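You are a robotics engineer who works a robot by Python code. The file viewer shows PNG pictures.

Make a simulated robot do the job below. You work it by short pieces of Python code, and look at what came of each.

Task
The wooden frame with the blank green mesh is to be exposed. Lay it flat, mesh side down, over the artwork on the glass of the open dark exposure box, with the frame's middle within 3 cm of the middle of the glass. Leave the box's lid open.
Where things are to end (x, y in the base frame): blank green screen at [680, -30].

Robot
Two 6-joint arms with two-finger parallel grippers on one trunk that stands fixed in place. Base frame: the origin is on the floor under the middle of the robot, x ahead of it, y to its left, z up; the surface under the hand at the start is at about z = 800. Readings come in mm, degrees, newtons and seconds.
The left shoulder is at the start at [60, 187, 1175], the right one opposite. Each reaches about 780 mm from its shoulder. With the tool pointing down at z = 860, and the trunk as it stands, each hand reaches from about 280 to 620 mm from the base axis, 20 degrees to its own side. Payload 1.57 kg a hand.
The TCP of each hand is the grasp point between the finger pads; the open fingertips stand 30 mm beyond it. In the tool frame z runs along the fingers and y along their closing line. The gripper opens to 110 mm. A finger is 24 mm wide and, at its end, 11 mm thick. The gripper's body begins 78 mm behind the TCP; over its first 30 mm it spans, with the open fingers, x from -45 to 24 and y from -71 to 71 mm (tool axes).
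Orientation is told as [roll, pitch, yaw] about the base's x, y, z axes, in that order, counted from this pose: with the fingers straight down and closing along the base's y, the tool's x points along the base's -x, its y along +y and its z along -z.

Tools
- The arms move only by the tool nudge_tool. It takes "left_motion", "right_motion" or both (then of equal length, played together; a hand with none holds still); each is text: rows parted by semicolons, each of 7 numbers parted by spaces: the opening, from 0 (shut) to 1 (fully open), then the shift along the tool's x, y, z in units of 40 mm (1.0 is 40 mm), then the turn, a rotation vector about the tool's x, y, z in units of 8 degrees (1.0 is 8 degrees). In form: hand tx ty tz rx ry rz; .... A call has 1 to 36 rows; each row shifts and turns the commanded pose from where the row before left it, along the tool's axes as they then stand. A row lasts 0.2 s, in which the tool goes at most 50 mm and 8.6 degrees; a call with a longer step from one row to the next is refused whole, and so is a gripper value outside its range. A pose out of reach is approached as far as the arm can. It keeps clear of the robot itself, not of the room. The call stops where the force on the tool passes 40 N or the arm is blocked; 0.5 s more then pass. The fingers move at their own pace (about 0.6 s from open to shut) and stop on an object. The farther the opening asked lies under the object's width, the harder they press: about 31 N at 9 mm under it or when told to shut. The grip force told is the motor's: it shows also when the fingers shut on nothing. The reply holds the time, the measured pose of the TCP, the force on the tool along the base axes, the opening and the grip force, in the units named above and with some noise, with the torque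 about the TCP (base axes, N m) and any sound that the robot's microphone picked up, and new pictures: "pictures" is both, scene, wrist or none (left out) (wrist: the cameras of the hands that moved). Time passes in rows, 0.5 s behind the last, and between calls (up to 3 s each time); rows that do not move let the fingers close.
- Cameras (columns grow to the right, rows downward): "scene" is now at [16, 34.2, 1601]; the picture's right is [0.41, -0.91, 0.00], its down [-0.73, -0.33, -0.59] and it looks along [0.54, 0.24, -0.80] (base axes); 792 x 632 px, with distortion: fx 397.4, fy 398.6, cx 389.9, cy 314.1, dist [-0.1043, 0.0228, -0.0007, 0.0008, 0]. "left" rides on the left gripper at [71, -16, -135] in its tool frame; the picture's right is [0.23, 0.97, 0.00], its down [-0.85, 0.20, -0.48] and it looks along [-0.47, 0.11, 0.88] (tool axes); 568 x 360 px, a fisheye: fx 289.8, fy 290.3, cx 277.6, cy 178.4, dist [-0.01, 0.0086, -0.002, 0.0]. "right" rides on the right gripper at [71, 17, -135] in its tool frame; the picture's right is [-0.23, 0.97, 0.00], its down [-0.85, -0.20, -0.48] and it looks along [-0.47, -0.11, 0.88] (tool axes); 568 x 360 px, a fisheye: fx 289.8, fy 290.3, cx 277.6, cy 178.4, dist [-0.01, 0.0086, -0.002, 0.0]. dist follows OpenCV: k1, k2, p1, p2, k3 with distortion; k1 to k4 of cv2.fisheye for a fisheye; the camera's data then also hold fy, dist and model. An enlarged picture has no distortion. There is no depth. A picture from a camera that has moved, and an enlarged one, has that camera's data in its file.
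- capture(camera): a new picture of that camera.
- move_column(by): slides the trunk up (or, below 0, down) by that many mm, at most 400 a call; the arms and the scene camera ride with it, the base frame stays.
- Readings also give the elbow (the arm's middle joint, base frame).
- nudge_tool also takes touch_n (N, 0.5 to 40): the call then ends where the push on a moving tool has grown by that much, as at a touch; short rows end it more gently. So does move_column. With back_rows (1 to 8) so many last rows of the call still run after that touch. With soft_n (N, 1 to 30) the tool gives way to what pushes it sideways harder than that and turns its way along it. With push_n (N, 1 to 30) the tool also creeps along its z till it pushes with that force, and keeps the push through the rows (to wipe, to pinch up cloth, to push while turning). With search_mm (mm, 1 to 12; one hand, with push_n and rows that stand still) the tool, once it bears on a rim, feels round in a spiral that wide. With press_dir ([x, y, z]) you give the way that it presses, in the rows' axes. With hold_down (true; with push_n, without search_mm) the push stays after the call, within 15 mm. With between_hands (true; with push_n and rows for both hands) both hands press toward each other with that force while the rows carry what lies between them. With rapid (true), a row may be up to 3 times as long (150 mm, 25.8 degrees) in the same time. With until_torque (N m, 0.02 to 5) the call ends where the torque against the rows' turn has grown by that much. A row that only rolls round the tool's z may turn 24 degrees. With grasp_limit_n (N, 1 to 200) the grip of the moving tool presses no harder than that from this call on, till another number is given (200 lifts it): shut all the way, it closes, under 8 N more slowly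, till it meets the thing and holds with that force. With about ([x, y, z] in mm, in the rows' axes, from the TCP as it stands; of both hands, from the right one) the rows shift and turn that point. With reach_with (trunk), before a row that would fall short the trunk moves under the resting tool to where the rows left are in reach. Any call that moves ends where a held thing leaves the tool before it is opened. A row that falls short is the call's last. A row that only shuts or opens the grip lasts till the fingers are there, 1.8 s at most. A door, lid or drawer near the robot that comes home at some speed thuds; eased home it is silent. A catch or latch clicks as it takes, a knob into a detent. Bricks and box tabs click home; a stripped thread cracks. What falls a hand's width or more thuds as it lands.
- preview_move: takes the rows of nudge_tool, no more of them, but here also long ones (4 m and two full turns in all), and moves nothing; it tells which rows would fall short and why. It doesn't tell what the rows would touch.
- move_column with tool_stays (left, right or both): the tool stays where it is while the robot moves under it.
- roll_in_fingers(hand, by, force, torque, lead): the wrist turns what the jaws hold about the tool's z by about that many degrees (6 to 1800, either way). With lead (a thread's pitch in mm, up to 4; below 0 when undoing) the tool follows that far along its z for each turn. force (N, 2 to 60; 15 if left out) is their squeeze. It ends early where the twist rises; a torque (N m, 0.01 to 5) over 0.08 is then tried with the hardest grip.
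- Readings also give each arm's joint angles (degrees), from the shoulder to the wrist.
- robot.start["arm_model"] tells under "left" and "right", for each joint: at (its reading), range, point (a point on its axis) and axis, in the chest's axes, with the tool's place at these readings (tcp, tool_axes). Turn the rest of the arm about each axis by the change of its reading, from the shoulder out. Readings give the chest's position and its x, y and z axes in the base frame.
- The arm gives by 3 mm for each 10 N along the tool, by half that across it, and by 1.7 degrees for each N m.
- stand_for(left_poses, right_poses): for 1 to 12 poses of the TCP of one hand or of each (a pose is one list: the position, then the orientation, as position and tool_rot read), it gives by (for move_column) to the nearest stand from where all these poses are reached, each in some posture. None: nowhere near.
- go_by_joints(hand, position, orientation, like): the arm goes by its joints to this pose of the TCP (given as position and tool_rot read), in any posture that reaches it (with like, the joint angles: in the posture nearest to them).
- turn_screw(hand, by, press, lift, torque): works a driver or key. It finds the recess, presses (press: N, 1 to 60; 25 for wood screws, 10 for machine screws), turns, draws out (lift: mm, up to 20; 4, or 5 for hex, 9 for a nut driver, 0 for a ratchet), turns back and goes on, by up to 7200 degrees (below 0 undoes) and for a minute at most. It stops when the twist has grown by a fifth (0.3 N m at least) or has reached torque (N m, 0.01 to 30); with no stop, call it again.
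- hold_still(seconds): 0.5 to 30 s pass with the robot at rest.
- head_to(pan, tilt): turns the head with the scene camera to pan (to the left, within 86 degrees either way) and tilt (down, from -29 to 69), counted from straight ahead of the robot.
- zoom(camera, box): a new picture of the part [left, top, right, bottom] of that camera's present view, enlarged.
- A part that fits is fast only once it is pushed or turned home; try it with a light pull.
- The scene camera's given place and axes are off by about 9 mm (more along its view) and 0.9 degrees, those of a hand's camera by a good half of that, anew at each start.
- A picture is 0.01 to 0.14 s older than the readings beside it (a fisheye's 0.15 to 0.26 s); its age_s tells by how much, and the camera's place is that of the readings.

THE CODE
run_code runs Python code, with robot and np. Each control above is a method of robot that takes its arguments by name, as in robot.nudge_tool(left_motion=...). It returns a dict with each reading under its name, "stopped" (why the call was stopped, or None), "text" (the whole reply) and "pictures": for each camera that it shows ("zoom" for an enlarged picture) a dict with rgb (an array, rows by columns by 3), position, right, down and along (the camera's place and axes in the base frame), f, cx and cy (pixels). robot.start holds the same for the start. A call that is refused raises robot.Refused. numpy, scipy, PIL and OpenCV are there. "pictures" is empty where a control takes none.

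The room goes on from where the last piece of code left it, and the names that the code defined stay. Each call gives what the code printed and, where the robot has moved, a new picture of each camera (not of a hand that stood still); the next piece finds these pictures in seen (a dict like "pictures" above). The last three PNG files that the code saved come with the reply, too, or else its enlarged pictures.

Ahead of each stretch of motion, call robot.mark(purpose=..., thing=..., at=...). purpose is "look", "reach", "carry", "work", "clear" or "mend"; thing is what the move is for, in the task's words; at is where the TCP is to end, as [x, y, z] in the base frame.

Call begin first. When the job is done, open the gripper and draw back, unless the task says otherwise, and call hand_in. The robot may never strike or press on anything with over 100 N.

Request:
begin()

```text
The code runs in /workdir/runs/start0.
time_s: 0.0
left_position: [369.7, 342.0, 1095.0]
left_tool_rot: [0.0, 0.1, 0.0]
left_force: [0.9, 0.9, 0.3]
left_ft_torque: [-0.01, -0.01, 0.04]
left_opening: 110.0
left_grasp_force: 0.1
left_joint angles: [26.6, 16.3, 0.0, 104.7, 0.0, 59.0, -26.6]
left_elbow: [158.4, 238.3, 1440.0]
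right_position: [437.2, -82.1, 1154.3]
right_tool_rot: [-0.1, 0.1, -0.1]
right_force: [0.0, -0.2, -0.3]
right_ft_torque: [0.0, -0.01, 0.0]
right_opening: 110.2
right_grasp_force: 0.0
right_joint angles: [-15.6, 21.9, 0.0, 82.3, 0.0, 75.8, 15.6]
right_elbow: [192.0, -150.4, 1428.0]
trunk travel left (down, up): [-703.0, 287.0]
chest position: [1.2, 0.8, 1174.6]
chest axes: [[1.0, -0.0002, -0.0011], [0.0002, 1.0, -0.0007], [0.0011, 0.0007, 1.0]]
head pan, tilt: [24.0, 53.4]
at 0 s; pictures: scene, right, left
```

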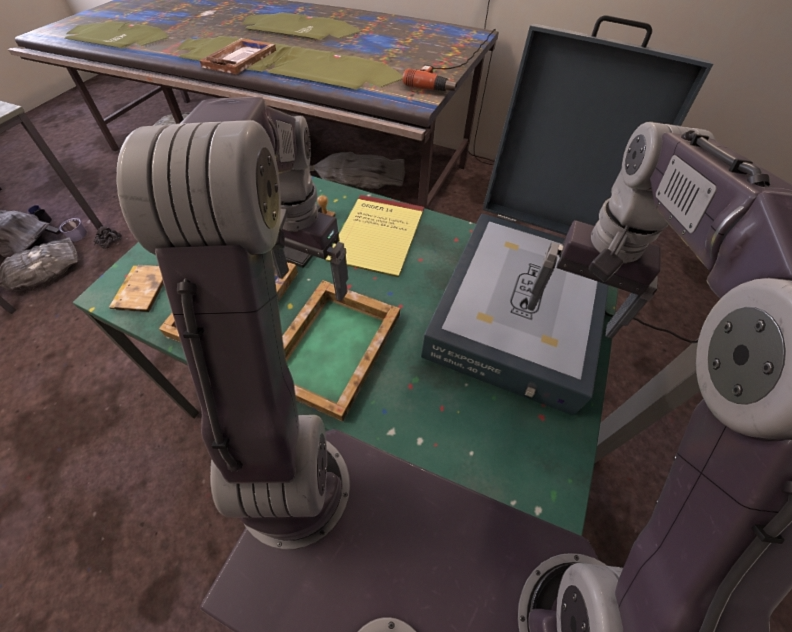

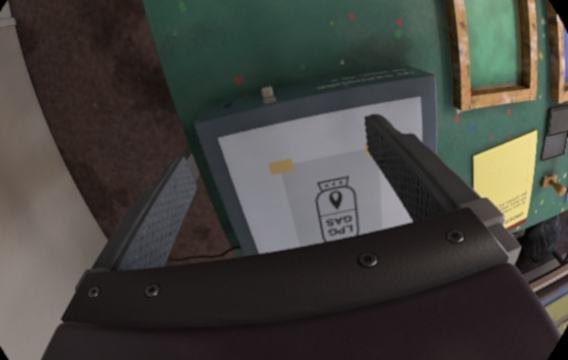

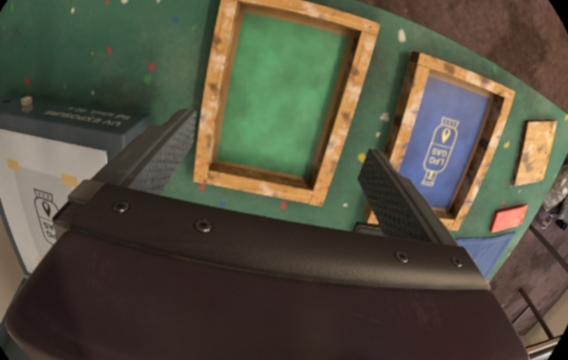

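```python
import json
from PIL import Image
s=robot.start
print(s.keys())
for k,v in s['pictures'].items():
    print(k,{a:(b if a!='rgb' else b.shape) for a,b in v.items()})
print(s['arm_model'])
z1=robot.zoom(camera='scene',box=[250,250,450,440])
z2=robot.zoom(camera='scene',box=[400,190,640,430])
for z in (z1,z2):
    print({a:(b if a!='rgb' else b.shape) for a,b in z['pictures']['zoom'].items()})
```

```text
dict_keys(['stopped', 'text', 'time_s', 'left_position', 'left_tool_rot', 'left_force', 'left_ft_torque', 'left_opening', 'left_grasp_force', 'left_joint angles', 'left_elbow', 'right_position', 'right_tool_rot', 'right_force', 'right_ft_torque', 'right_opening', 'right_grasp_force', 'right_joint angles', 'right_elbow', 'trunk travel left (down, up)', 'chest position', 'chest axes', 'head pan, tilt', 'pictures', 'arm_model'])
scene {'position': array([  16. ,   34.2, 1601. ]), 'right': array([ 4.066e-01, -9.136e-01,  2.000e-04]), 'down': array([-0.7346, -0.327 , -0.5945]), 'along': array([ 0.5432,  0.2416, -0.8041]), 'f': 397.4, 'cx': 389.9, 'cy': 314.1, 'fy': 398.6, 'dist': array([-0.1043,  0.0228, -0.0007,  0.0008,  0.    ]), 'model': 'radial', 'age_s': 0.032, 'rgb': (632, 792, 3)}
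right {'position': array([ 366.1,  -65.3, 1290.2]), 'right': array([ 2.268e-01,  9.740e-01, -9.000e-04]), 'down': array([ 0.8555, -0.1988,  0.4782]), 'along': array([ 0.4656, -0.1092, -0.8782]), 'f': 289.8, 'cx': 277.6, 'cy': 178.4, 'fy': 290.3, 'dist': array([-0.01  ,  0.0086, -0.002 ,  0.    ]), 'model': 'fisheye', 'age_s': 0.171, 'rgb': (360, 568, 3)}
left {'position': array([ 296.7,  325.8, 1230.3]), 'right': array([-0.2267,  0.9739, -0.0011]), 'down': array([0.8555, 0.1997, 0.4778]), 'along': array([ 0.4655,  0.1075, -0.8785]), 'f': 289.8, 'cx': 277.6, 'cy': 178.4, 'fy': 290.3, 'dist': array([-0.01  ,  0.0086, -0.002 ,  0.    ]), 'model': 'fisheye', 'age_s': 0.191, 'rgb': (360, 568, 3)}
{'left': {'at': [26.59, 16.3, 0.0, 104.74, -0.01, 58.95, -26.59], 'range': [[-129.0, 129.0], [-18.0, 155.0], [0.0, 0.0], [2.0, 147.0], [-164.0, 164.0], [-55.0, 115.0], [-172.0, 172.0]], 'point': [[58.8, 186.6, -99.5], [58.7, 186.6, 0.5], [80.1, 197.3, 82.8], [158.8, 236.6, 265.5], [235.8, 275.2, 252.8], [366.9, 340.7, 164.8], [366.9, 340.8, 94.8]], 'axis': [[-0.0011, -0.0007, 1.0], [-0.4476, 0.8943, 0.0001], [0.0, 0.0, 0.0], [-0.4476, 0.8943, 0.0001], [-0.7668, -0.3839, 0.5145], [-0.4475, 0.8943, 0.0003], [-0.0012, -0.0009, 1.0]], 'slides': [False, False, False, False, False, False, False], 'tcp': [367.1, 341.0, -78.2], 'tool_axes': [[-1.0, 0.0001, -0.0012], [0.0001, 1.0, 0.0009], [0.0012, 0.0009, -1.0]]}, 'right': {'at': [-15.61, 21.94, 0.0, 82.27, 0.0, 75.79, 15.61], 'range': [[-129.0, 129.0], [-18.0, 155.0], [0.0, 0.0], [2.0, 147.0], [-164.0, 164.0], [-55.0, 115.0], [-172.0, 172.0]], 'point': [[58.8, -188.1, -99.7], [58.7, -188.2, 0.3], [89.5, -179.6, 79.8], [191.1, -151.3, 252.9], [274.1, -128.1, 265.7], [433.7, -83.5, 223.9], [433.7, -83.5, 153.9]], 'axis': [[0.0011, 0.0007, -1.0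], [-0.269, 0.9631, 0.0004], [0.0, 0.0, 0.0], [-0.269, 0.9631, 0.0004], [0.9339, 0.261, -0.2443], [-0.269, 0.9631, 0.0003], [0.001, 0.0006, -1.0]], 'slides': [False, False, False, False, False, False, False], 'tcp': [433.9, -83.4, -19.1], 'tool_axes': [[-1.0, 0.0001, -0.001], [0.0001, 1.0, 0.0006], [0.001, 0.0006, -1.0]]}}
{'position': array([  16. ,   34.2, 1601. ]), 'right': array([ 4.066e-01, -9.136e-01,  2.000e-04]), 'down': array([-0.7346, -0.327 , -0.5945]), 'along': array([ 0.5432,  0.2416, -0.8041]), 'f': 1297.7, 'cx': 530.8, 'cy': 211.8, 'age_s': 0.032, 'rgb': (632, 792, 3)}
{'position': array([  16. ,   34.2, 1601. ]), 'right': array([ 4.066e-01, -9.136e-01,  2.000e-04]), 'down': array([-0.7346, -0.327 , -0.5945]), 'along': array([ 0.5432,  0.2416, -0.8041]), 'f': 999.3, 'cx': 52.9, 'cy': 326.4, 'age_s': 0.032, 'rgb': (632, 792, 3)}
at 0 s; pictures: 002_zoom.png, 003_zoom.png
```

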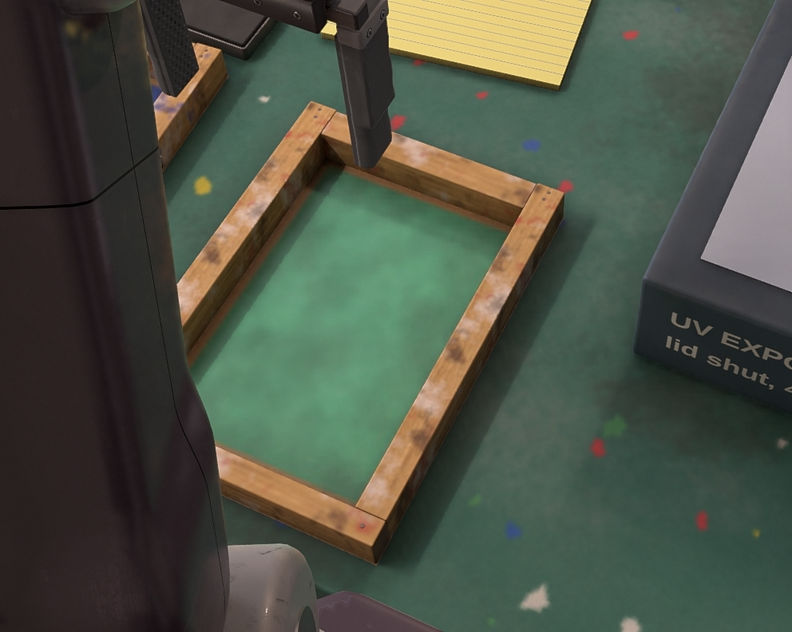

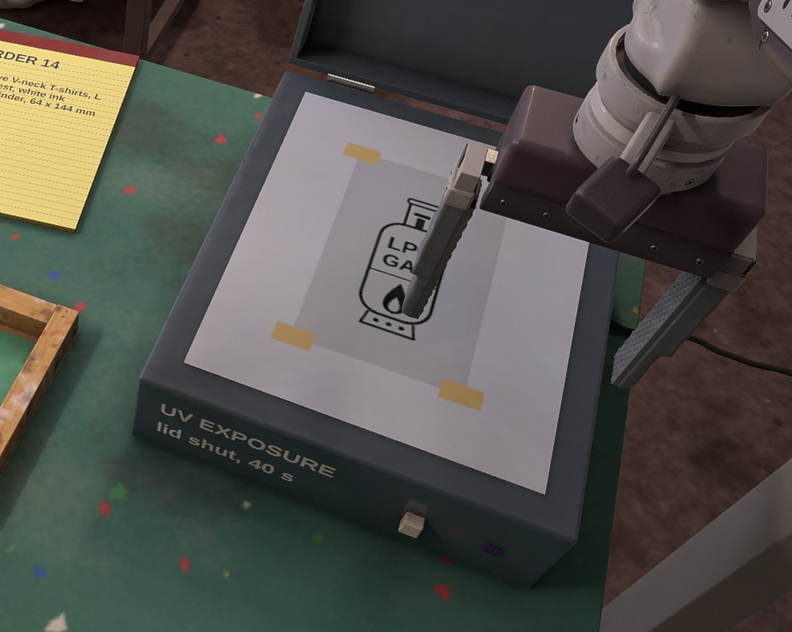

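```python
z3=robot.zoom(camera='left',box=[160,0,420,220])
z4=robot.zoom(camera='right',box=[170,50,450,270])
z5=robot.zoom(camera='right',box=[420,0,568,130])
for z in (z3,z4,z5):
    print({a:(b if a!='rgb' else b.shape) for a,b in z['pictures']['zoom'].items()})
```

```text
{'position': array([ 296.7,  325.8, 1230.3]), 'right': array([-0.2267,  0.9739, -0.0011]), 'down': array([0.8555, 0.1997, 0.4778]), 'along': array([ 0.4655,  0.1075, -0.8785]), 'f': 501.9, 'cx': 251.7, 'cy': 441.8, 'age_s': 0.191, 'rgb': (568, 568, 3)}
{'position': array([ 366.1,  -65.3, 1290.2]), 'right': array([ 2.268e-01,  9.740e-01, -9.000e-04]), 'down': array([ 0.8555, -0.1988,  0.4782]), 'along': array([ 0.4656, -0.1092, -0.8782]), 'f': 490.2, 'cx': 205.8, 'cy': 326.3, 'age_s': 0.171, 'rgb': (568, 568, 3)}
{'position': array([ 366.1,  -65.3, 1290.2]), 'right': array([ 2.268e-01,  9.740e-01, -9.000e-04]), 'down': array([ 0.8555, -0.1988,  0.4782]), 'along': array([ 0.4656, -0.1092, -0.8782]), 'f': 289.7, 'cx': -53.4, 'cy': 621.0, 'age_s': 0.171, 'rgb': (568, 568, 3)}
at 0 s; pictures: 004_zoom.png, 005_zoom.png, 006_zoom.png
```

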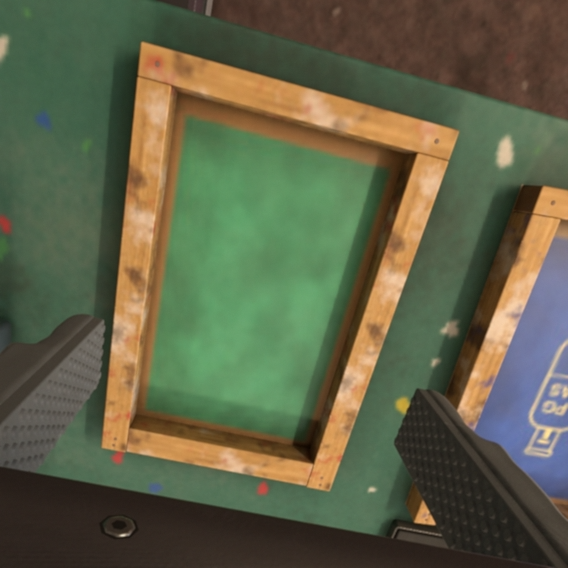

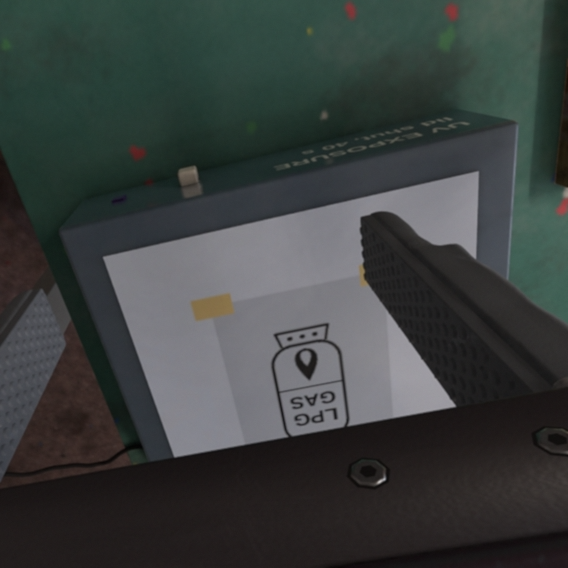

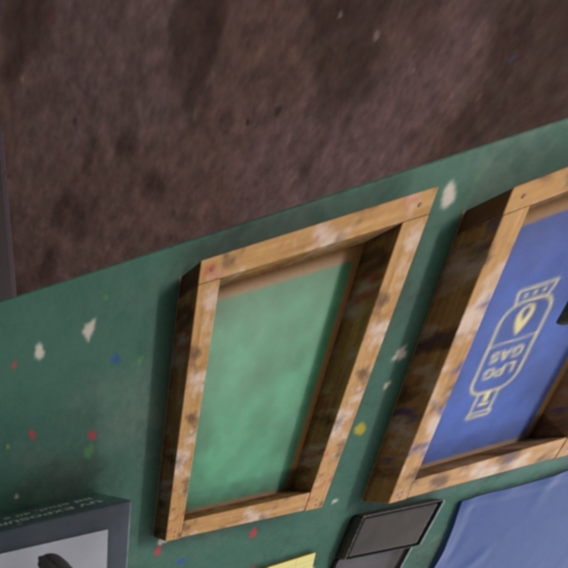

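```python
np.set_printoptions(precision=1,suppress=True)
Z=[None]+[z['pictures']['zoom'] for z in (z1,z2,z3,z4,z5)]
def ray(p,u,v):
    d=p['along']+p['right']*(u-p['cx'])/p['f']+p['down']*(v-p['cy'])/p.get('fy',p['f'])
    return np.array(p['position'],float),d/np.linalg.norm(d)
def atz(p,u,v,z):
    o,d=ray(p,u,v); return o+d*(z-o[2])/d[2]
def tri(obs):
    A=np.zeros((3,3));b=np.zeros(3);rs=[]
    for p,u,v in obs:
        o,d=ray(p,u,v);M=np.eye(3)-np.outer(d,d);A+=M;b+=M@o;rs.append((o,M))
    x=np.linalg.solve(A,b)
    return x,np.array([np.linalg.norm(M@(x-o)) for o,M in rs])
pts={
'near right top':[(Z[1],372,546),(Z[3],141,42),(Z[5],201,261)],
'far right top':[(Z[1],564,192),(Z[3],102,448),(Z[5],166,540)],
'far left top':[(Z[1],311,101),(Z[3],331,490),(Z[5],323,507)],
'near left top':[(Z[3],459,130),(Z[5],438,187)],
'inner near right':[(Z[1],356,506),(Z[3],173,86),(Z[5],219,280)],
'inner far right':[(Z[1],523,207),(Z[3],129,429),(Z[5],184,519)],
'inner far left':[(Z[1],322,133),(Z[3],313,463),(Z[5],309,493)],
'blue dot':[(Z[1],513,530),(Z[3],44,121),(Z[5],116,358)],
'yellow dot':[(Z[1],203,185),(Z[3],403,405),(Z[5],360,429)],
'red dot':[(Z[1],398,122),(Z[3],263,489),(Z[5],253,533)],
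'blue2':[(Z[1],532,146),(Z[3],155,488)],
'white':[(Z[1],264,99),(Z[3],372,490),(Z[5],335,501)],
'glass nl':[(Z[2],184,362),(Z[4],479,171),(Z[5],107,531)],
'glass nr':[(Z[2],545,493),(Z[4],104,256)],
'box nl':[(Z[2],139,377),(Z[4],517,123),(Z[5],130,501)],
'box nr':[(Z[2],577,541),(Z[4],60,231)],
'tape':[(Z[2],461,394),(Z[4],213,307)],
'red a':[(Z[2],441,591),(Z[4],138,153)],
'red b':[(Z[2],185,564),(Z[4],350,11)],
}
for k,o in pts.items(): print(k,*tri(o))
```

```text
near right top [248.7 242.2 845.7] [7.9 3.5 7.4]
far right top [546.9 244.1 838.8] [9.  5.2 4.4]
far left top [545.9 458.  840.7] [9.9 8.3 2.4]
near left top [244.1 453.9 840. ] [0.4 0.4]
inner near right [267.1 264.1 844.7] [8.3 4.6 7.2]
inner far right [520.4 265.5 840.9] [9.2 4.8 5.2]
inner far left [521.1 433.4 840.3] [10.4  8.   3.5]
blue dot [304.4 174.3 813.6] [8.3 4.1 7.1]
yellow dot [455.9 501.8 816.5] [10.6  7.3  5.2]
red dot [579.  401.6 807.3] [9.7 6.6 3.6]
blue2 [596.3 294.3 816.7] [6.7 6.7]
white [553.4 508.8 811. ] [10.3  7.2  3.8]
glass nl [489.  121.8 907.2] [7.  3.9 3.5]
glass nr [ 477.5 -166.5  931.6] [5.7 5.7]
box nl [460.4 150.3 904.1] [8.4 4.  4.4]
box nr [ 452.3 -195.   924.8] [5.5 5.5]
tape [549.4 -96.  915.9] [5.8 5.8]
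red a [ 425.5 -135.   823.6] [7.6 7.6]
red b [362.   63.2 818.1] [7.4 7.4]
at 0 s; pictures: none, as the robot has not moved
```

```python
from scipy.optimize import least_squares
from scipy.spatial.transform import Rotation as Rot
camof={1:'scene',2:'scene',3:'left',4:'right',5:'right'}
for i in camof: Z[i]['cam']=camof[i]
def proj(p,X,dc):
    R=np.array([p['right'],p['down'],p['along']]).T
    o=np.array(p['position'])+R@dc[:3]
    R2=R@Rot.from_rotvec(np.radians(dc[3:])).as_matrix()
    c=R2.T@(X-o)
    return np.array([p['cx']+p['f']*c[0]/c[2],p['cy']+p['f']*c[1]/c[2]])
table={k:pts[k] for k in ['blue dot','yellow dot','red dot','blue2','white','red a','red b']}
table['red b']=[(Z[2],185,564),(Z[4],350,11),(Z[1],702,521),(Z[5],32,435)]
table['red c']=[(Z[2],104,508),(Z[4],452,12),(Z[1],598,447),(Z[5],92,436)]
table['red d']=[(Z[1],567,186),(Z[3],118,458),(Z[5],158,550)]
table['white2']=[(Z[1],537,598),(Z[5],89,329)]
table['white3']=[(Z[3],505,151),(Z[5],448,194)]
table['white4']=[(Z[2],246,505),(Z[4],324,115)]
table['yel']=[(Z[2],227,574),(Z[4],310,31),(Z[1],756,533)]
table['white5']=[(Z[3],450,329),(Z[5],400,354)]
frame_obs={('o',-1,-1):pts['near right top'],('o',1,-1):pts['far right top'],('o',1,1):pts['far left top'],('o',-1,1):pts['near left top'],
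('i',-1,-1):pts['inner near right'],('i',1,-1):pts['inner far right'],('i',1,1):pts['inner far left'],('i',-1,1):[(Z[3],417,153),(Z[5],402,224)],
('b',-1,-1):[(Z[1],376,565),(Z[5],181,277)],('b',1,-1):[(Z[1],563,216),(Z[5],155,539)]}
box_obs={('g',-1,1):pts['glass nl'],('g',-1,-1):pts['glass nr'],('g',1,1):[(Z[2],305,92)],('o',-1,1):pts['box nl'],('o',-1,-1):pts['box nr'],('o',1,1):[(Z[2],286,71)]}
cams=['scene','left','right']
def fpt(F,k,zt):
    cx,cy,yaw,L,W,H,bw=F;t,a,b=k
    l,w=(L/2,W/2) if t!='i' else (L/2-bw,W/2-bw)
    c,s_=np.cos(np.radians(yaw)),np.sin(np.radians(yaw))
    return np.array([cx+c*a*l-s_*b*w,cy+s_*a*l+c*b*w,zt+(0 if t=='b' else H)])
def bpt(B,k,zt):
    cx,cy,yaw,L,W,H,bw=B;t,a,b=k
    l,w=(L/2,W/2) if t=='g' else (L/2+bw,W/2+bw)
    c,s_=np.cos(np.radians(yaw)),np.sin(np.radians(yaw))
    return np.array([cx+c*a*l-s_*b*w,cy+s_*a*l+c*b*w,zt+H])
def fit(zsig=5):
    tk=list(table)
    def res(x):
        dc={c:x[6*i:6*i+6] for i,c in enumerate(cams)};zt=x[18];F=x[19:26];B=x[26:33];T=x[33:].reshape(-1,2)
        r=[dc['scene']/np.array([5,5,8,.55,.55,.55]),dc['left']/np.array([3,3,4,.3,.3,.3]),dc['right']/np.array([3,3,4,.3,.3,.3]),[(zt-800)/zsig]]
        def add(X,obs):
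            for p,u,v in obs: r.append((proj(p,X,dc[p['cam']])-[u,v])/1.2)
        for k,t in zip(tk,T): add(np.array([*t,zt]),table[k])
        for k,o in frame_obs.items(): add(fpt(F,k,zt),o)
        for k,o in box_obs.items(): add(bpt(B,k,zt),o)
        return np.concatenate(r)
    x0=np.concatenate([np.zeros(18),[800],[396,350,0,300,214,35,24],[680,-30,0,380,290,110,28]]+[tri(table[k])[0][:2] for k in tk])
    so=least_squares(res,x0)
    x=so.x;sd=np.sqrt(np.diag(np.linalg.inv(so.jac.T@so.jac)))
    with np.printoptions(precision=2):
        print('cost',so.cost,len(so.fun),np.abs(so.fun).max());print(x[:18].reshape(3,6));print('zt',x[18],sd[18]);print('F',x[19:26],sd[19:26]);print('B',x[26:33],sd[26:33])
    return x
x=fit(5);x2=fit(50)
```

```text
cost 63.719807330963334 171 2.87172890297389
[[  0.1    3.84 -12.84  -0.59   0.02  -0.57]
 [ -1.43   3.14  -1.3    0.09   0.09   0.18]
 [  1.56  -2.47   4.11  -0.15   0.04  -0.05]]
zt 801.225792333333 3.762064662261091
F [394.16 350.19   0.3  301.73 215.62  30.47  21.64] [2.68 2.95 0.2  2.28 1.68 0.74 0.31]
B [676.26 -28.54   0.18 376.63 300.44  97.8   28.46] [4.13 2.76 0.22 3.84 2.49 1.86 0.47]
cost 63.65214153154234 171 2.877033541842593
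[[  0.14   3.68 -12.14  -0.58   0.02  -0.57]
 [ -1.79   3.22  -1.84   0.09   0.08   0.17]
 [  1.87  -2.56   3.68  -0.14   0.05  -0.05]]
zt 802.7880409163733 5.670916596568732
F [393.87 349.61   0.3  301.02 215.12  30.37  21.59] [2.79 3.34 0.2  2.99 2.17 0.79 0.34]
B [675.35 -28.21   0.18 375.83 299.72  97.51  28.4 ] [4.81 2.9  0.22 4.41 3.15 2.01 0.5 ]
at 0 s; pictures: none, as the robot has not moved
```

```python
cal={c:x[6*i:6*i+6] for i,c in enumerate(cams)}
print('blue frame corner',atz(Z[3],543,186,832),atz(Z[3],411,524,832))
R0=np.diag([-1.,1,-1])
def Rof(rpy): return Rot.from_euler('xyz',rpy,degrees=True).as_matrix()@R0
am=s['arm_model']['left'];chest=np.array(s['chest position']);CA=np.array(s['chest axes']).T
def fk(q):
    R=np.eye(3);t=np.zeros(3);js=[]
    for i in range(7):
        p=np.array(am['point'][i]);js.append(chest+CA@(R@p+t))
        if i==2: continue
        Ri=Rot.from_rotvec(np.array(am['axis'][i])*np.radians(q[i]-am['at'][i])).as_matrix()
        t=R@(p-Ri@p)+t;R=R@Ri
    return chest+CA@(R@np.array(am['tcp'])+t),CA@R@np.array(am['tool_axes']).T,js
def ik(p,R,q0):
    def r(q):
        a,b,_=fk(q);return np.concatenate([a-p,200*Rot.from_matrix(b.T@R).as_rotvec(),1e-3*(q-q0)])
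    so=least_squares(r,q0);return so.x,so.cost
def mkrows(p,R,path):
    rows=[]
    for (pn,Rn,g) in path:
        d=R.T@(np.array(pn)-p)/40;w=np.degrees(Rot.from_matrix(R.T@Rn).as_rotvec())/8
        rows.append(' '.join('%.4f'%v for v in [g,*d,*w]));p=np.array(pn);R=Rn
    return '; '.join(rows)
def bez(P,t):
    P=[np.array(a,float) for a in P]
    while len(P)>1: P=[a*(1-t)+b*t for a,b in zip(P[:-1],P[1:])]
    return P[0]
ss=lambda t:(lambda u:u*u*(3-2*u))(min(max(t,0),1))
G=np.array([393.7,447.2,839.]);RG=Rof([0,-30,0.3])
PRE=G-RG[:,2]*65
p0=np.array(s['left_position']);Rs=Rof(s['left_tool_rot'])
N=12
path1=[(bez([p0,p0+[-10,60,-40],PRE-RG[:,2]*60,PRE],ss(i/N)),Rof(np.array([0,-30,0.3])*ss(i/(N-1))),1-0.45*ss(i/(N-3))) for i in range(1,N+1)]
T=np.array([678,68,937.])
rest=[(G,RG,.55),(G+[0,0,70],RG,0),(G+[10,-10,150],RG,0),((G+T)/2+[0,0,105],RG,0),(T+[0,0,50],RG,0),(T,RG,0),(T-RG[:,2]*100,RG,.5)]
q=np.array(am['at'])
for p,R,g in path1+rest:
    q,c=ik(p,R,q);print(p,q,round(c,2),fk(q)[2][3])
print(robot.preview_move(left_motion=mkrows(p0,Rs,path1+rest))['text'])
```

```text
blue frame corner [260.5 528.4 832. ] [562.2 549.3 832. ]
[ 369.1  345.5 1092.6] [ 27.3  16.5   0.  105.2   0.4  57.7 -27.5] 0.0 [ 160.6  239.3 1439.3]
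[ 367.2  355.1 1085. ] [ 29.5  16.4   0.  107.3   1.6  54.  -30.4] 0.0 [ 158.1  242.9 1439.5]
[ 364.   368.9 1071.8] [ 32.9  16.7   0.  110.5   4.   48.3 -35.3] 0.0 [ 155.7  249.2 1439. ]
[ 359.5  385.1 1052.4] [ 37.1  17.8   0.  114.4   8.3  40.8 -42.9] 0.0 [ 155.2  259.3 1436.6]
[ 354.7  401.7 1027.7] [ 41.7  20.4   0.  118.3  16.   32.6 -54.5] 0.0 [ 157.6  274.4 1431.1]
[350.5 417.  999.6] [ 46.3  24.4   0.  121.4  29.8  25.1 -72.2] 0.0 [ 162.6  294.8 1421.2]
[348.1 429.4 971. ] [ 50.3  29.7   0.  123.3  51.3  20.6 -97.6] 0.0 [ 169.   318.4 1406.6]
[348.3 438.4 944.8] [  53.2   35.3    0.   123.9   74.8   20.1 -124.2] 0.0 [ 175.1  341.3 1388.8]
[351.1 443.8 923.3] [  55.    40.3    0.   123.5   91.2   22.1 -142.8] 0.0 [ 180.7  359.6 1371.1]
[355.5 446.3 907.7] [  55.7   44.1    0.   122.7  100.1   24.1 -152.7] 0.0 [ 185.8  371.4 1356.7]
[359.5 447.  898.4] [  55.5   46.4    0.   121.8  103.8   25.  -156.5] 0.0 [ 190.1  376.7 1347.9]
[361.2 447.  895.3] [  55.3   47.     0.   121.3  104.6   25.  -157.1] 0.0 [ 192.1  377.8 1345.2]
[393.7 447.2 839. ] [  50.7   59.2    0.   111.8  115.    25.1 -163.5] 0.0 [ 226.3  390.5 1292.4]
[393.7 447.2 909. ] [  50.7   45.9    0.   116.8   97.1   22.8 -144. ] 0.0 [ 204.7  364.2 1349.6]
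[403.7 437.2 989. ] [  48.3   31.8    0.   118.1   68.7   23.5 -110.8] 0.0 [ 179.   320.9 1400.1]
[535.9 257.6 993. ] [ 11.1  34.7   0.  110.4  45.7   7.5 -54.9] 0.0 [ 246.6  224.  1390.7]
[678.  68. 987.] [-13.6  62.9   0.   52.5 -11.8  35.9  21.7] 0.01 [ 322.   124.  1275.3]
[678.  68. 937.] [-13.6  68.6   0.   52.4 -13.7  30.5  23.9] 0.0 [ 330.4  121.9 1248.1]
[ 628.    67.7 1023.6] [-15.1  47.6   0.   75.4 -15.9  28.9  27.4] 0.0 [ 285.4  126.6 1342.9]
every row is in reach
at 0 s; pictures: scene
```

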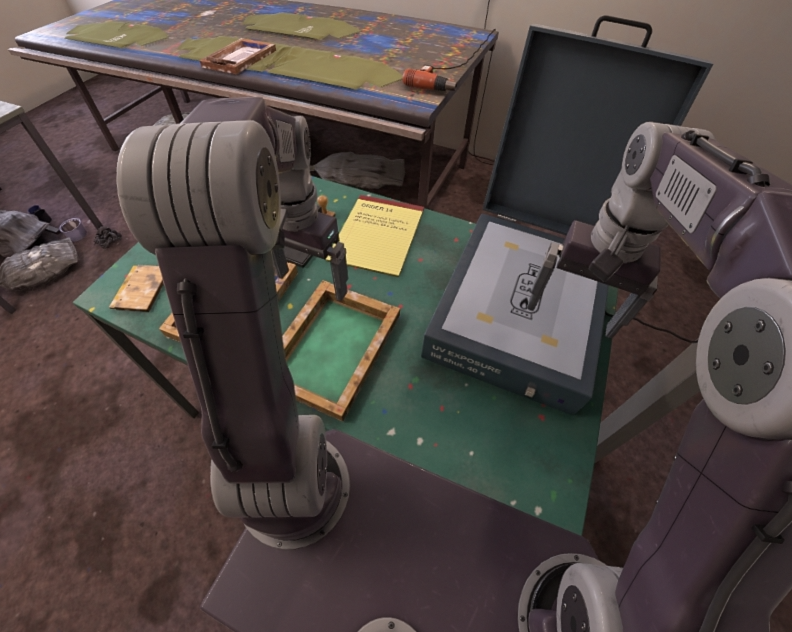

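```python
for th in (24,26,28):
    RG=Rof([0,-th,0.3]);PRE=G-RG[:,2]*65
    path1=[(bez([p0,p0+[-5,60,-40],PRE-RG[:,2]*60,PRE],ss(i/N)),Rof(np.array([0,-th,0.3])*ss(i/(N-1))),1-0.45*ss(i/(N-3))) for i in range(1,N+1)]
    A=G+[0,0,40];Bp=T+[0,0,35]
    carry=[(bez([A,A+[10,0,130],[600,420,1010],[670,200,1010],Bp+[0,0,50],Bp],ss(i/16)),RG,0) for i in range(1,17)]
    q=np.array(am['at']);print('lean',th)
    allp=path1+[(G,RG,.55),(A,RG,0)]+carry+[(T,RG,0)]
    for i,(p,R,g) in enumerate(allp):
        q,c=ik(p,R,q)
        if i>=12: print(p,q,round(c,2))
    print(robot.preview_move(left_motion=mkrows(p0,Rs,allp))['text'])
```

```text
lean 24
[393.7 447.2 839. ] [  47.8   58.    -0.   108.8  101.1   17.8 -146.6] 0.0
[393.7 447.2 879. ] [  47.8   50.6   -0.   111.8   87.2   17.5 -132. ] 0.0
[394.5 447.2 886.1] [  47.7   49.4    0.   112.1   84.2   17.5 -128.7] 0.0
[399.  446.6 904.6] [  47.1   46.3    0.   112.2   75.5   17.8 -119.1] 0.0
[411.9 443.7 929. ] [  45.3   42.9    0.   110.9   63.1   18.8 -104.3] 0.0
[436.2 435.5 953.6] [ 41.8  40.3   0.  107.7  50.1  20.6 -87.1] 0.0
[471.7 417.9 974.7] [ 36.3  39.5   0.  102.6  38.3  22.7 -69.7] 0.0
[514.7 387.7 990.4] [ 29.3  40.3   0.   96.   27.8  25.  -52.4] 0.0
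[ 559.2  344.3 1000.7] [ 21.3  42.7  -0.   88.3  18.3  27.7 -35.7] 0.0
[ 599.4  290.4 1006.4] [ 13.1  46.2   0.   79.7  10.1  31.  -20.4] 0.0
[ 631.3  232.  1008.7] [ 5.3 50.5 -0.  70.3  3.5 35.3 -7.5] 0.0
[ 653.6  176.5 1008. ] [-1.3 55.4 -0.  60.4 -1.  40.2  2.3] 0.0
[ 667.1  130.5 1004.6] [-6.4 60.5 -0.  50.7 -3.9 45.   8.9] 0.0
[674.   97.9 998.5] [-9.9 65.2 -0.  42.4 -5.5 48.9 13. ] 0.0
[676.9  78.8 990.3] [-11.9  68.7  -0.   36.7  -6.3  51.2  15.1] 0.0
[677.8  70.4 981.7] [-12.7  70.9  -0.   34.3  -6.7  51.6  16.2] 0.0
[678.   68.2 974.7] [-13.   71.8  -0.   33.8  -6.9  51.1  16.5] 0.0
[678.  68. 972.] [-13.   72.1  -0.   33.9  -6.9  50.8  16.6] 0.0
[678.  68. 937.] [-13.   75.8  -0.   34.1  -7.4  47.   17.2] 0.0
every row is in reach
lean 26
[393.7 447.2 839. ] [  48.8   58.3    0.   109.9  107.1   20.1 -153.6] 0.0
[393.7 447.2 879. ] [  48.8   50.8    0.   113.    95.    19.2 -140.7] 0.0
[394.5 447.2 886.1] [  48.7   49.6    0.   113.3   92.3   19.1 -137.7] 0.0
[399.  446.6 904.6] [  48.1   46.4    0.   113.5   84.4   19.  -128.7] 0.0
[411.9 443.7 929. ] [  46.2   42.9    0.   112.4   72.5   19.3 -114.3] 0.0
[436.2 435.5 953.6] [ 42.6  40.2   0.  109.4  59.1  20.1 -96.8] 0.0
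[471.7 417.9 974.7] [ 37.   39.1   0.  104.5  46.3  21.3 -78.1] 0.0
[514.7 387.7 990.4] [ 29.9  39.8   0.   98.2  34.2  22.6 -59.1] 0.0
[ 559.2  344.3 1000.7] [ 21.7  41.9   0.   90.9  22.7  24.5 -40.3] 0.0
[ 599.4  290.4 1006.4] [ 13.3  45.1   0.   82.8  12.4  27.3 -22.8] 0.0
[ 631.3  232.  1008.7] [ 5.4 49.2  0.  73.9  4.3 31.1 -8.3] 0.0
[ 653.6  176.5 1008. ] [-1.3 53.8  0.  64.6 -1.2 35.6  2.5] 0.0
[ 667.1  130.5 1004.6] [-6.5 58.5  0.  55.7 -4.7 40.   9.7] 0.0
[674.   97.9 998.5] [-10.   62.6   0.   48.6  -6.6  43.4  14.1] 0.0
[676.9  78.8 990.3] [-12.1  65.7   0.   44.   -7.6  45.1  16.5] 0.0
[677.8  70.4 981.7] [-12.9  67.5   0.   42.1  -8.1  45.2  17.7] 0.0
[678.   68.2 974.7] [-13.2  68.5   0.   41.8  -8.4  44.7  18.1] 0.0
[678.  68. 972.] [-13.2  68.7   0.   41.8  -8.4  44.4  18.2] 0.0
[678.  68. 937.] [-13.2  72.6   0.   41.7  -9.   40.7  19. ] 0.0
every row is in reach
lean 28
[393.7 447.2 839. ] [  49.7   58.7    0.   110.9  111.6   22.6 -159.1] 0.0
[393.7 447.2 879. ] [  49.7   51.2    0.   114.1  101.2   21.3 -147.9] 0.0
[394.5 447.2 886.1] [  49.6   49.9    0.   114.4   98.8   21.1 -145.2] 0.0
[399.  446.6 904.6] [  49.    46.7    0.   114.7   91.9   20.7 -137.1] 0.0
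[411.9 443.7 929. ] [  47.1   43.     0.   113.7   81.1   20.3 -123.7] 0.0
[436.2 435.5 953.6] [  43.4   40.1    0.   110.9   68.3   20.2 -106.6] 0.0
[471.7 417.9 974.7] [ 37.7  38.8   0.  106.3  55.2  20.3 -87.5] 0.0
[514.7 387.7 990.4] [ 30.4  39.3   0.  100.4  41.9  20.6 -67.2] 0.0
[ 559.2  344.3 1000.7] [ 22.1  41.2   0.   93.4  28.4  21.5 -46.1] 0.0
[ 599.4  290.4 1006.4] [ 13.5  44.2   0.   85.6  15.6  23.6 -26.1] 0.0
[ 631.3  232.  1008.7] [ 5.5 48.1  0.  77.1  5.4 27.  -9.4] 0.0
[ 653.6  176.5 1008. ] [-1.4 52.4  0.  68.4 -1.5 31.2  2.8] 0.0
[ 667.1  130.5 1004.6] [-6.6 56.8  0.  60.2 -5.6 35.3 10.7] 0.0
[674.   97.9 998.5] [-10.2  60.6   0.   53.7  -7.9  38.4  15.5] 0.0
[676.9  78.8 990.3] [-12.2  63.4   0.   49.8  -9.2  39.8  18.2] 0.0
[677.8  70.4 981.7] [-13.1  65.1  -0.   48.1  -9.8  39.8  19.5] 0.0
[678.   68.2 974.7] [-13.4  66.    0.   47.8 -10.1  39.3  20. ] 0.0
[678.  68. 972.] [-13.4  66.3   0.   47.8 -10.2  39.   20.1] 0.0
[678.  68. 937.] [-13.4  70.3   0.   47.5 -11.1  35.3  21.2] 0.0
every row is in reach
at 0 s; pictures: scene
```

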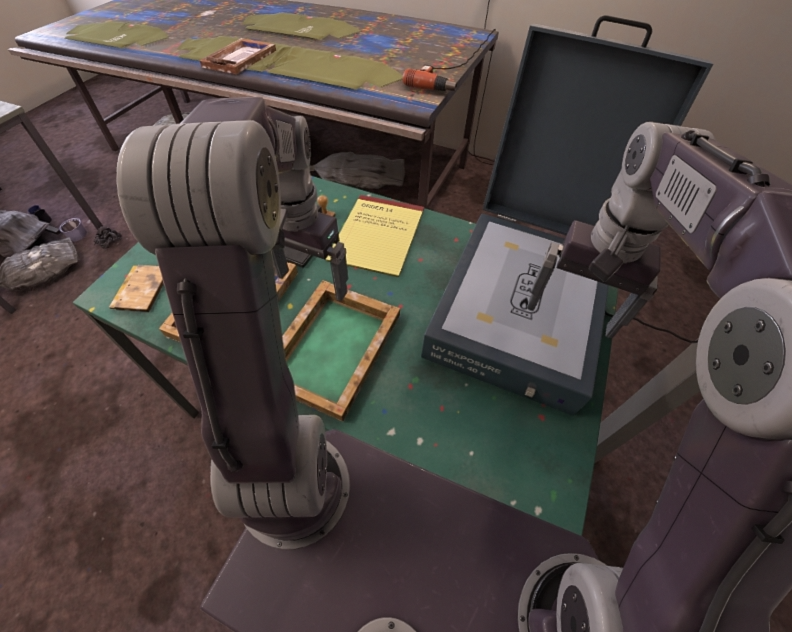

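```python
th=25
G=np.array([386,447.2,839.]);RG=Rof([0,-th,0.3]);PRE=G-RG[:,2]*60
N=13
path1=[(bez([p0,p0+[-3,60,-40],PRE-RG[:,2]*50,PRE],ss(i/N)),Rof(np.array([0,-th,0.3])*ss(i/N)),1-0.48*ss(i/(N-3))) for i in range(1,N+1)]
robot.mark(purpose='reach',thing='wooden frame with the blank green mesh',at=G.tolist())
r=robot.nudge_tool(left_motion=mkrows(p0,Rs,path1),pictures='both')
print(r['text']);print(PRE)
```

```text
time_s: 4.0
left_position: [360.7, 446.8, 894.2]
left_tool_rot: [0.0, -24.9, 0.2]
left_force: [0.0, -0.7, -0.2]
left_ft_torque: [-0.01, -0.01, -0.01]
left_opening: 55.8
left_grasp_force: 0.0
left_joint angles: [52.6, 45.6, 0.0, 119.7, 93.2, 19.5, -143.1]
left_elbow: [199.5, 370.4, 1351.8]
right_position: [436.1, -81.4, 1154.7]
right_tool_rot: [-0.2, 0.1, -0.1]
right_force: [0.3, 0.6, -0.3]
right_ft_torque: [-0.02, 0.03, 0.0]
right_opening: 110.2
right_grasp_force: 0.1
right_joint angles: [-15.6, 22.1, 0.0, 82.0, 0.0, 76.0, 15.7]
right_elbow: [193.5, -150.5, 1425.9]
left joints allow a turn about the tool's z of: [30.0, -310.0]
trunk travel left (down, up): [-703.0, 287.0]
chest position: [1.0, 1.3, 1174.6]
chest axes: [[1.0, 0.0, -0.001], [0.0, 1.0, -0.0011], [0.001, 0.0011, 1.0]]
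head pan, tilt: [24.0, 53.4]
[360.6 447.1 893.4]
at 4 s; pictures: scene, left
```

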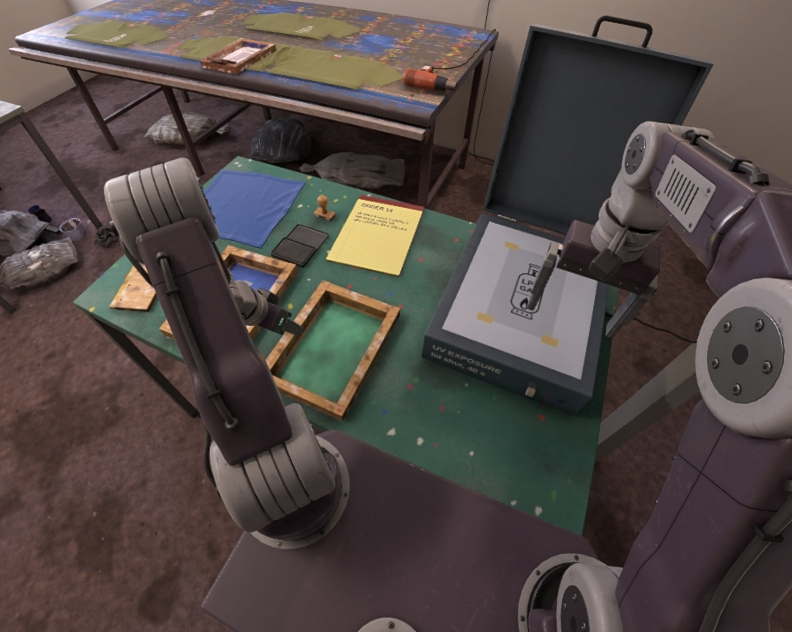

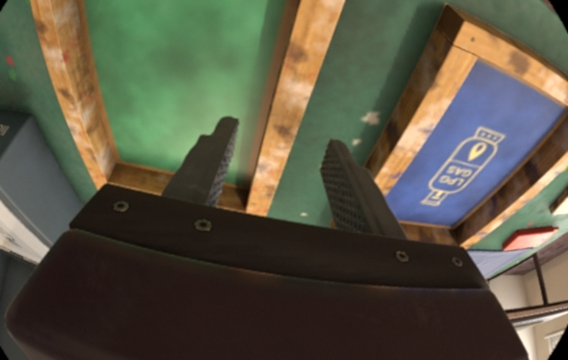

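```python
import cv2
zt=x[18];F=x[19:26];B=x[26:33]
def overlay(p,cam,polys,name):
    im=np.ascontiguousarray(p['rgb']).copy();k=2
    im=cv2.resize(im,None,fx=k,fy=k,interpolation=cv2.INTER_CUBIC)
    for P,col in polys:
        for a,b in zip(P,P[1:]+P[:1]):
            ua=(proj(p,a,cal[cam])+.5)*k-.5;ub=(proj(p,b,cal[cam])+.5)*k-.5
            cv2.line(im,tuple(np.round(ua).astype(int).tolist()),tuple(np.round(ub).astype(int).tolist()),col,1,cv2.LINE_AA)
    Image.fromarray(im).save(name)
cs=[(-1,-1),(1,-1),(1,1),(-1,1)]
z6=robot.zoom(camera='left',box=[60,0,400,240])['pictures']['zoom'];z6['cam']='left'
pm=np.array(r['left_position']);Rm=Rof(r['left_tool_rot'])
tips=[([pm+Rm@np.array([a*12,sg*(27.9+5.5+5.5*b),30]) for a,b in cs],(255,255,0)) for sg in (-1,1)]
overlay(z6,'left',[([fpt(F,('o',*c),zt) for c in cs],(255,0,0)),([fpt(F,('i',*c),zt) for c in cs],(255,0,0)),([fpt(F,('i',*c),zt)-[0,0,F[5]] for c in cs],(0,0,255))]+tips,'ov1.png')
```

```text
at 4 s; pictures: ov1.png
```

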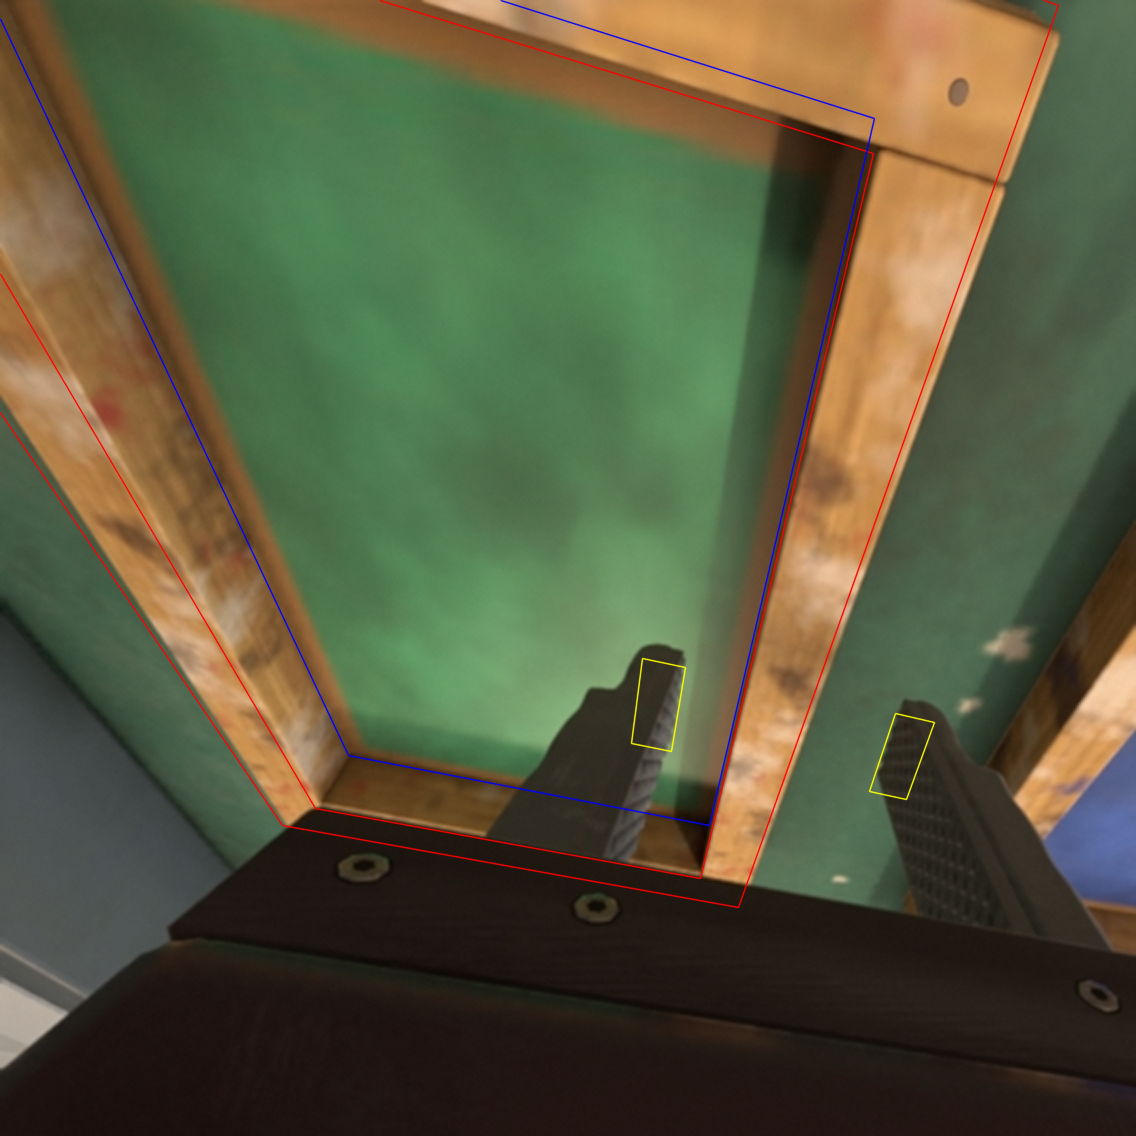

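```python
frame_obs[('i',-1,1)].append((z6,877/2,147/2));frame_obs[('o',-1,1)].append((z6,1059/2,36/2))
frame_obs[('i',1,1)].append((z6,704/2,873/2));frame_obs[('i',1,-1)].append((z6,319/2,803/2))
table['white5'].append((z6,1011/2,644/2));table['white'].append((z6,840/2,879/2))
x=fit(5)
cal={c:x[6*i:6*i+6] for i,c in enumerate(cams)};zt=x[18];F=x[19:26];B=x[26:33]
print((fpt(F,('o',0,1),zt)+fpt(F,('i',0,1),zt))/2)
```

```text
cost 103.02262666128414 183 5.744658990307178
[[  0.32   2.47 -16.23  -0.49   0.04  -0.39]
 [ -0.67   6.57  -2.12  -0.02   0.16   0.33]
 [  0.74   0.09   3.84  -0.18   0.04   0.16]]
zt 799.4524707506537 1.6193847334325862
F [398.09 352.64   0.12 303.57 216.92  30.9   21.11] [1.81 2.17 0.18 1.15 0.89 0.64 0.23]
B [681.28 -29.86  -0.02 380.13 302.64  98.42  28.68] [2.65 2.55 0.2  2.95 1.67 1.74 0.44]
[397.9 450.6 830.4]
at 4 s; pictures: none, as the robot has not moved
```

```python
G=np.array([389,449.3,837.3]);RG2=Rof([0,-th,0.2])
path=[(PRE+(G-PRE)*ss(i/6),RG2,0.52) for i in range(1,7)]+[(G,RG2,0.52),(G,RG2,0.0),(G,RG2,0.0),(G,RG2,0.0)]
robot.mark(purpose='reach',thing='wooden frame with the blank green mesh',at=G.tolist())
r=robot.nudge_tool(left_motion=mkrows(PRE,RG,path),pictures='both')
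print(r['text'])
zg=robot.zoom(camera='left',box=[0,0,400,240])['pictures']['zoom'];rg=r
```

```text
time_s: 6.7
left_position: [387.1, 447.0, 838.5]
left_tool_rot: [0.0, -25.1, 0.0]
left_force: [-0.1, -1.5, 1.1]
left_mean force: [0.05, -0.14, 0.24]
left_ft_torque: [-0.14, 0.0, -0.02]
left_opening: 23.1
left_grasp_force: 30.6
left_joint angles: [49.2, 57.9, 0.0, 110.6, 106.0, 19.5, -153.3]
left_elbow: [227.8, 382.7, 1298.5]
right_position: [436.3, -81.4, 1154.6]
right_tool_rot: [-0.2, 0.1, -0.1]
right_force: [0.8, -0.2, -0.1]
right_mean force: [0.04, -0.01, 0.11]
right_ft_torque: [0.05, 0.02, 0.0]
right_opening: 110.2
right_grasp_force: 0.0
right_joint angles: [-15.7, 22.1, 0.0, 82.0, 0.0, 76.0, 15.7]
right_elbow: [193.5, -150.5, 1425.9]
left joints allow a turn about the tool's z of: [20.0, -320.0]
trunk travel left (down, up): [-703.0, 287.0]
chest position: [1.2, 1.2, 1174.6]
chest axes: [[1.0, 0.0, -0.0011], [0.0, 1.0, -0.001], [0.0011, 0.001, 1.0]]
head pan, tilt: [24.0, 53.4]
at 7 s; pictures: scene, left, 017_zoom.png
```

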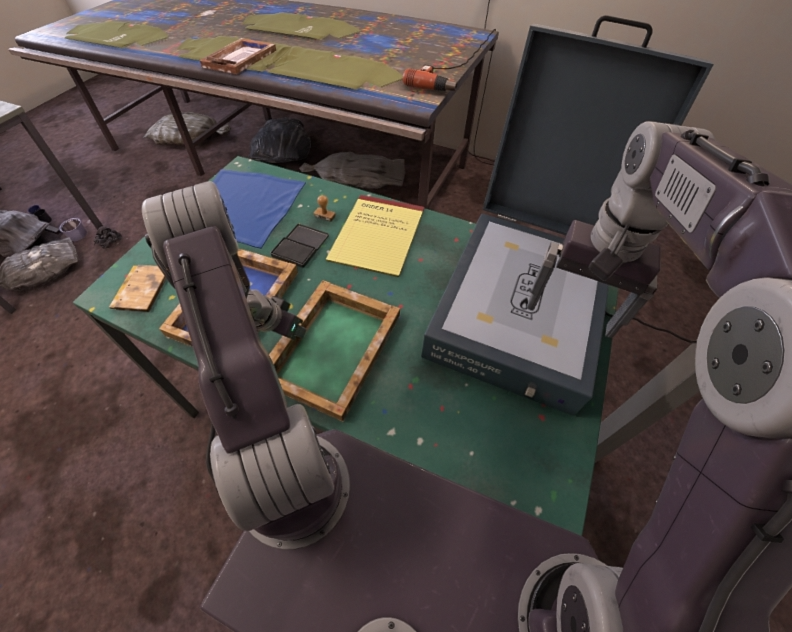

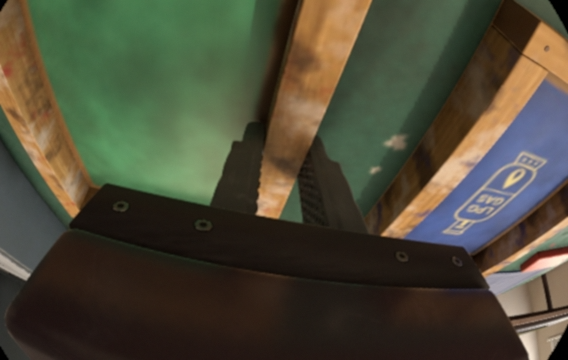

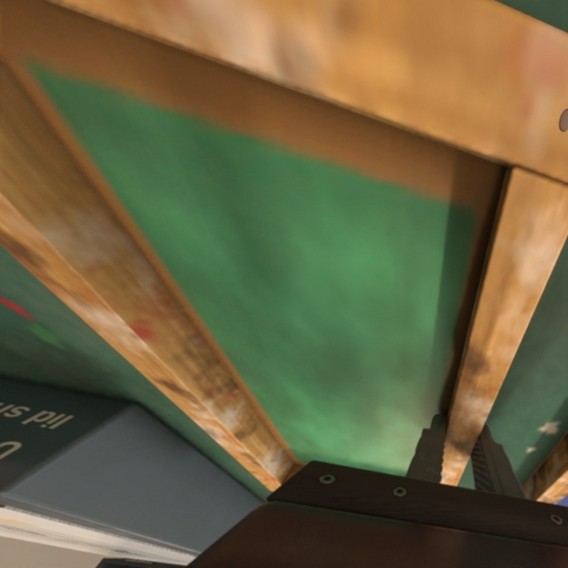

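```python
pg=np.array(rg['left_position']);Rg=Rof(rg['left_tool_rot'])
off=np.array([396.5,351.0])-pg[:2]
T=np.array([680-off[0],-30-off[1],pg[2]+99]);print(T)
robot.mark(purpose='carry',thing='wooden frame with the blank green mesh',at=T.tolist())
A=pg+[0,0,50]
path=[(pg+(A-pg)*ss(i/6),Rg,0) for i in range(1,7)]
r=robot.nudge_tool(left_motion=mkrows(pg,Rg,path),pictures='both')
print(r['text'])
zl=robot.zoom(camera='left',box=[0,0,400,240])['pictures']['zoom']
zs=robot.zoom(camera='scene',box=[230,240,450,440])['pictures']['zoom']
```

```text
[670.6  66.  937.5]
time_s: 8.6
left_position: [388.6, 448.5, 890.0]
left_tool_rot: [0.0, -25.0, 0.0]
left_force: [0.2, -0.5, -0.5]
left_ft_torque: [0.04, -0.01, -0.01]
left_opening: 0.0
left_grasp_force: 24.4
left_joint angles: [49.2, 48.3, 0.0, 114.4, 89.0, 18.7, -135.2]
left_elbow: [214.8, 361.9, 1338.9]
right_position: [436.3, -81.2, 1154.6]
right_tool_rot: [-0.2, 0.1, -0.1]
right_force: [0.5, 0.1, -0.1]
right_ft_torque: [0.02, 0.0, 0.01]
right_opening: 110.2
right_grasp_force: 0.1
right_joint angles: [-15.7, 22.1, 0.0, 82.0, 0.0, 76.0, 15.7]
right_elbow: [193.5, -150.5, 1425.9]
left joints allow a turn about the tool's z of: [40.0, -310.0]
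trunk travel left (down, up): [-703.0, 287.0]
chest position: [0.8, 1.6, 1175.2]
chest axes: [[1.0, 0.0, -0.0012], [0.0, 1.0, -0.0012], [0.0012, 0.0012, 1.0]]
head pan, tilt: [24.0, 53.4]
stopped in row 6 (left hand): the held thing left the tool; the commanded pose is now the measured one
at 9 s; pictures: scene, left, 020_zoom.png, 021_zoom.png
```

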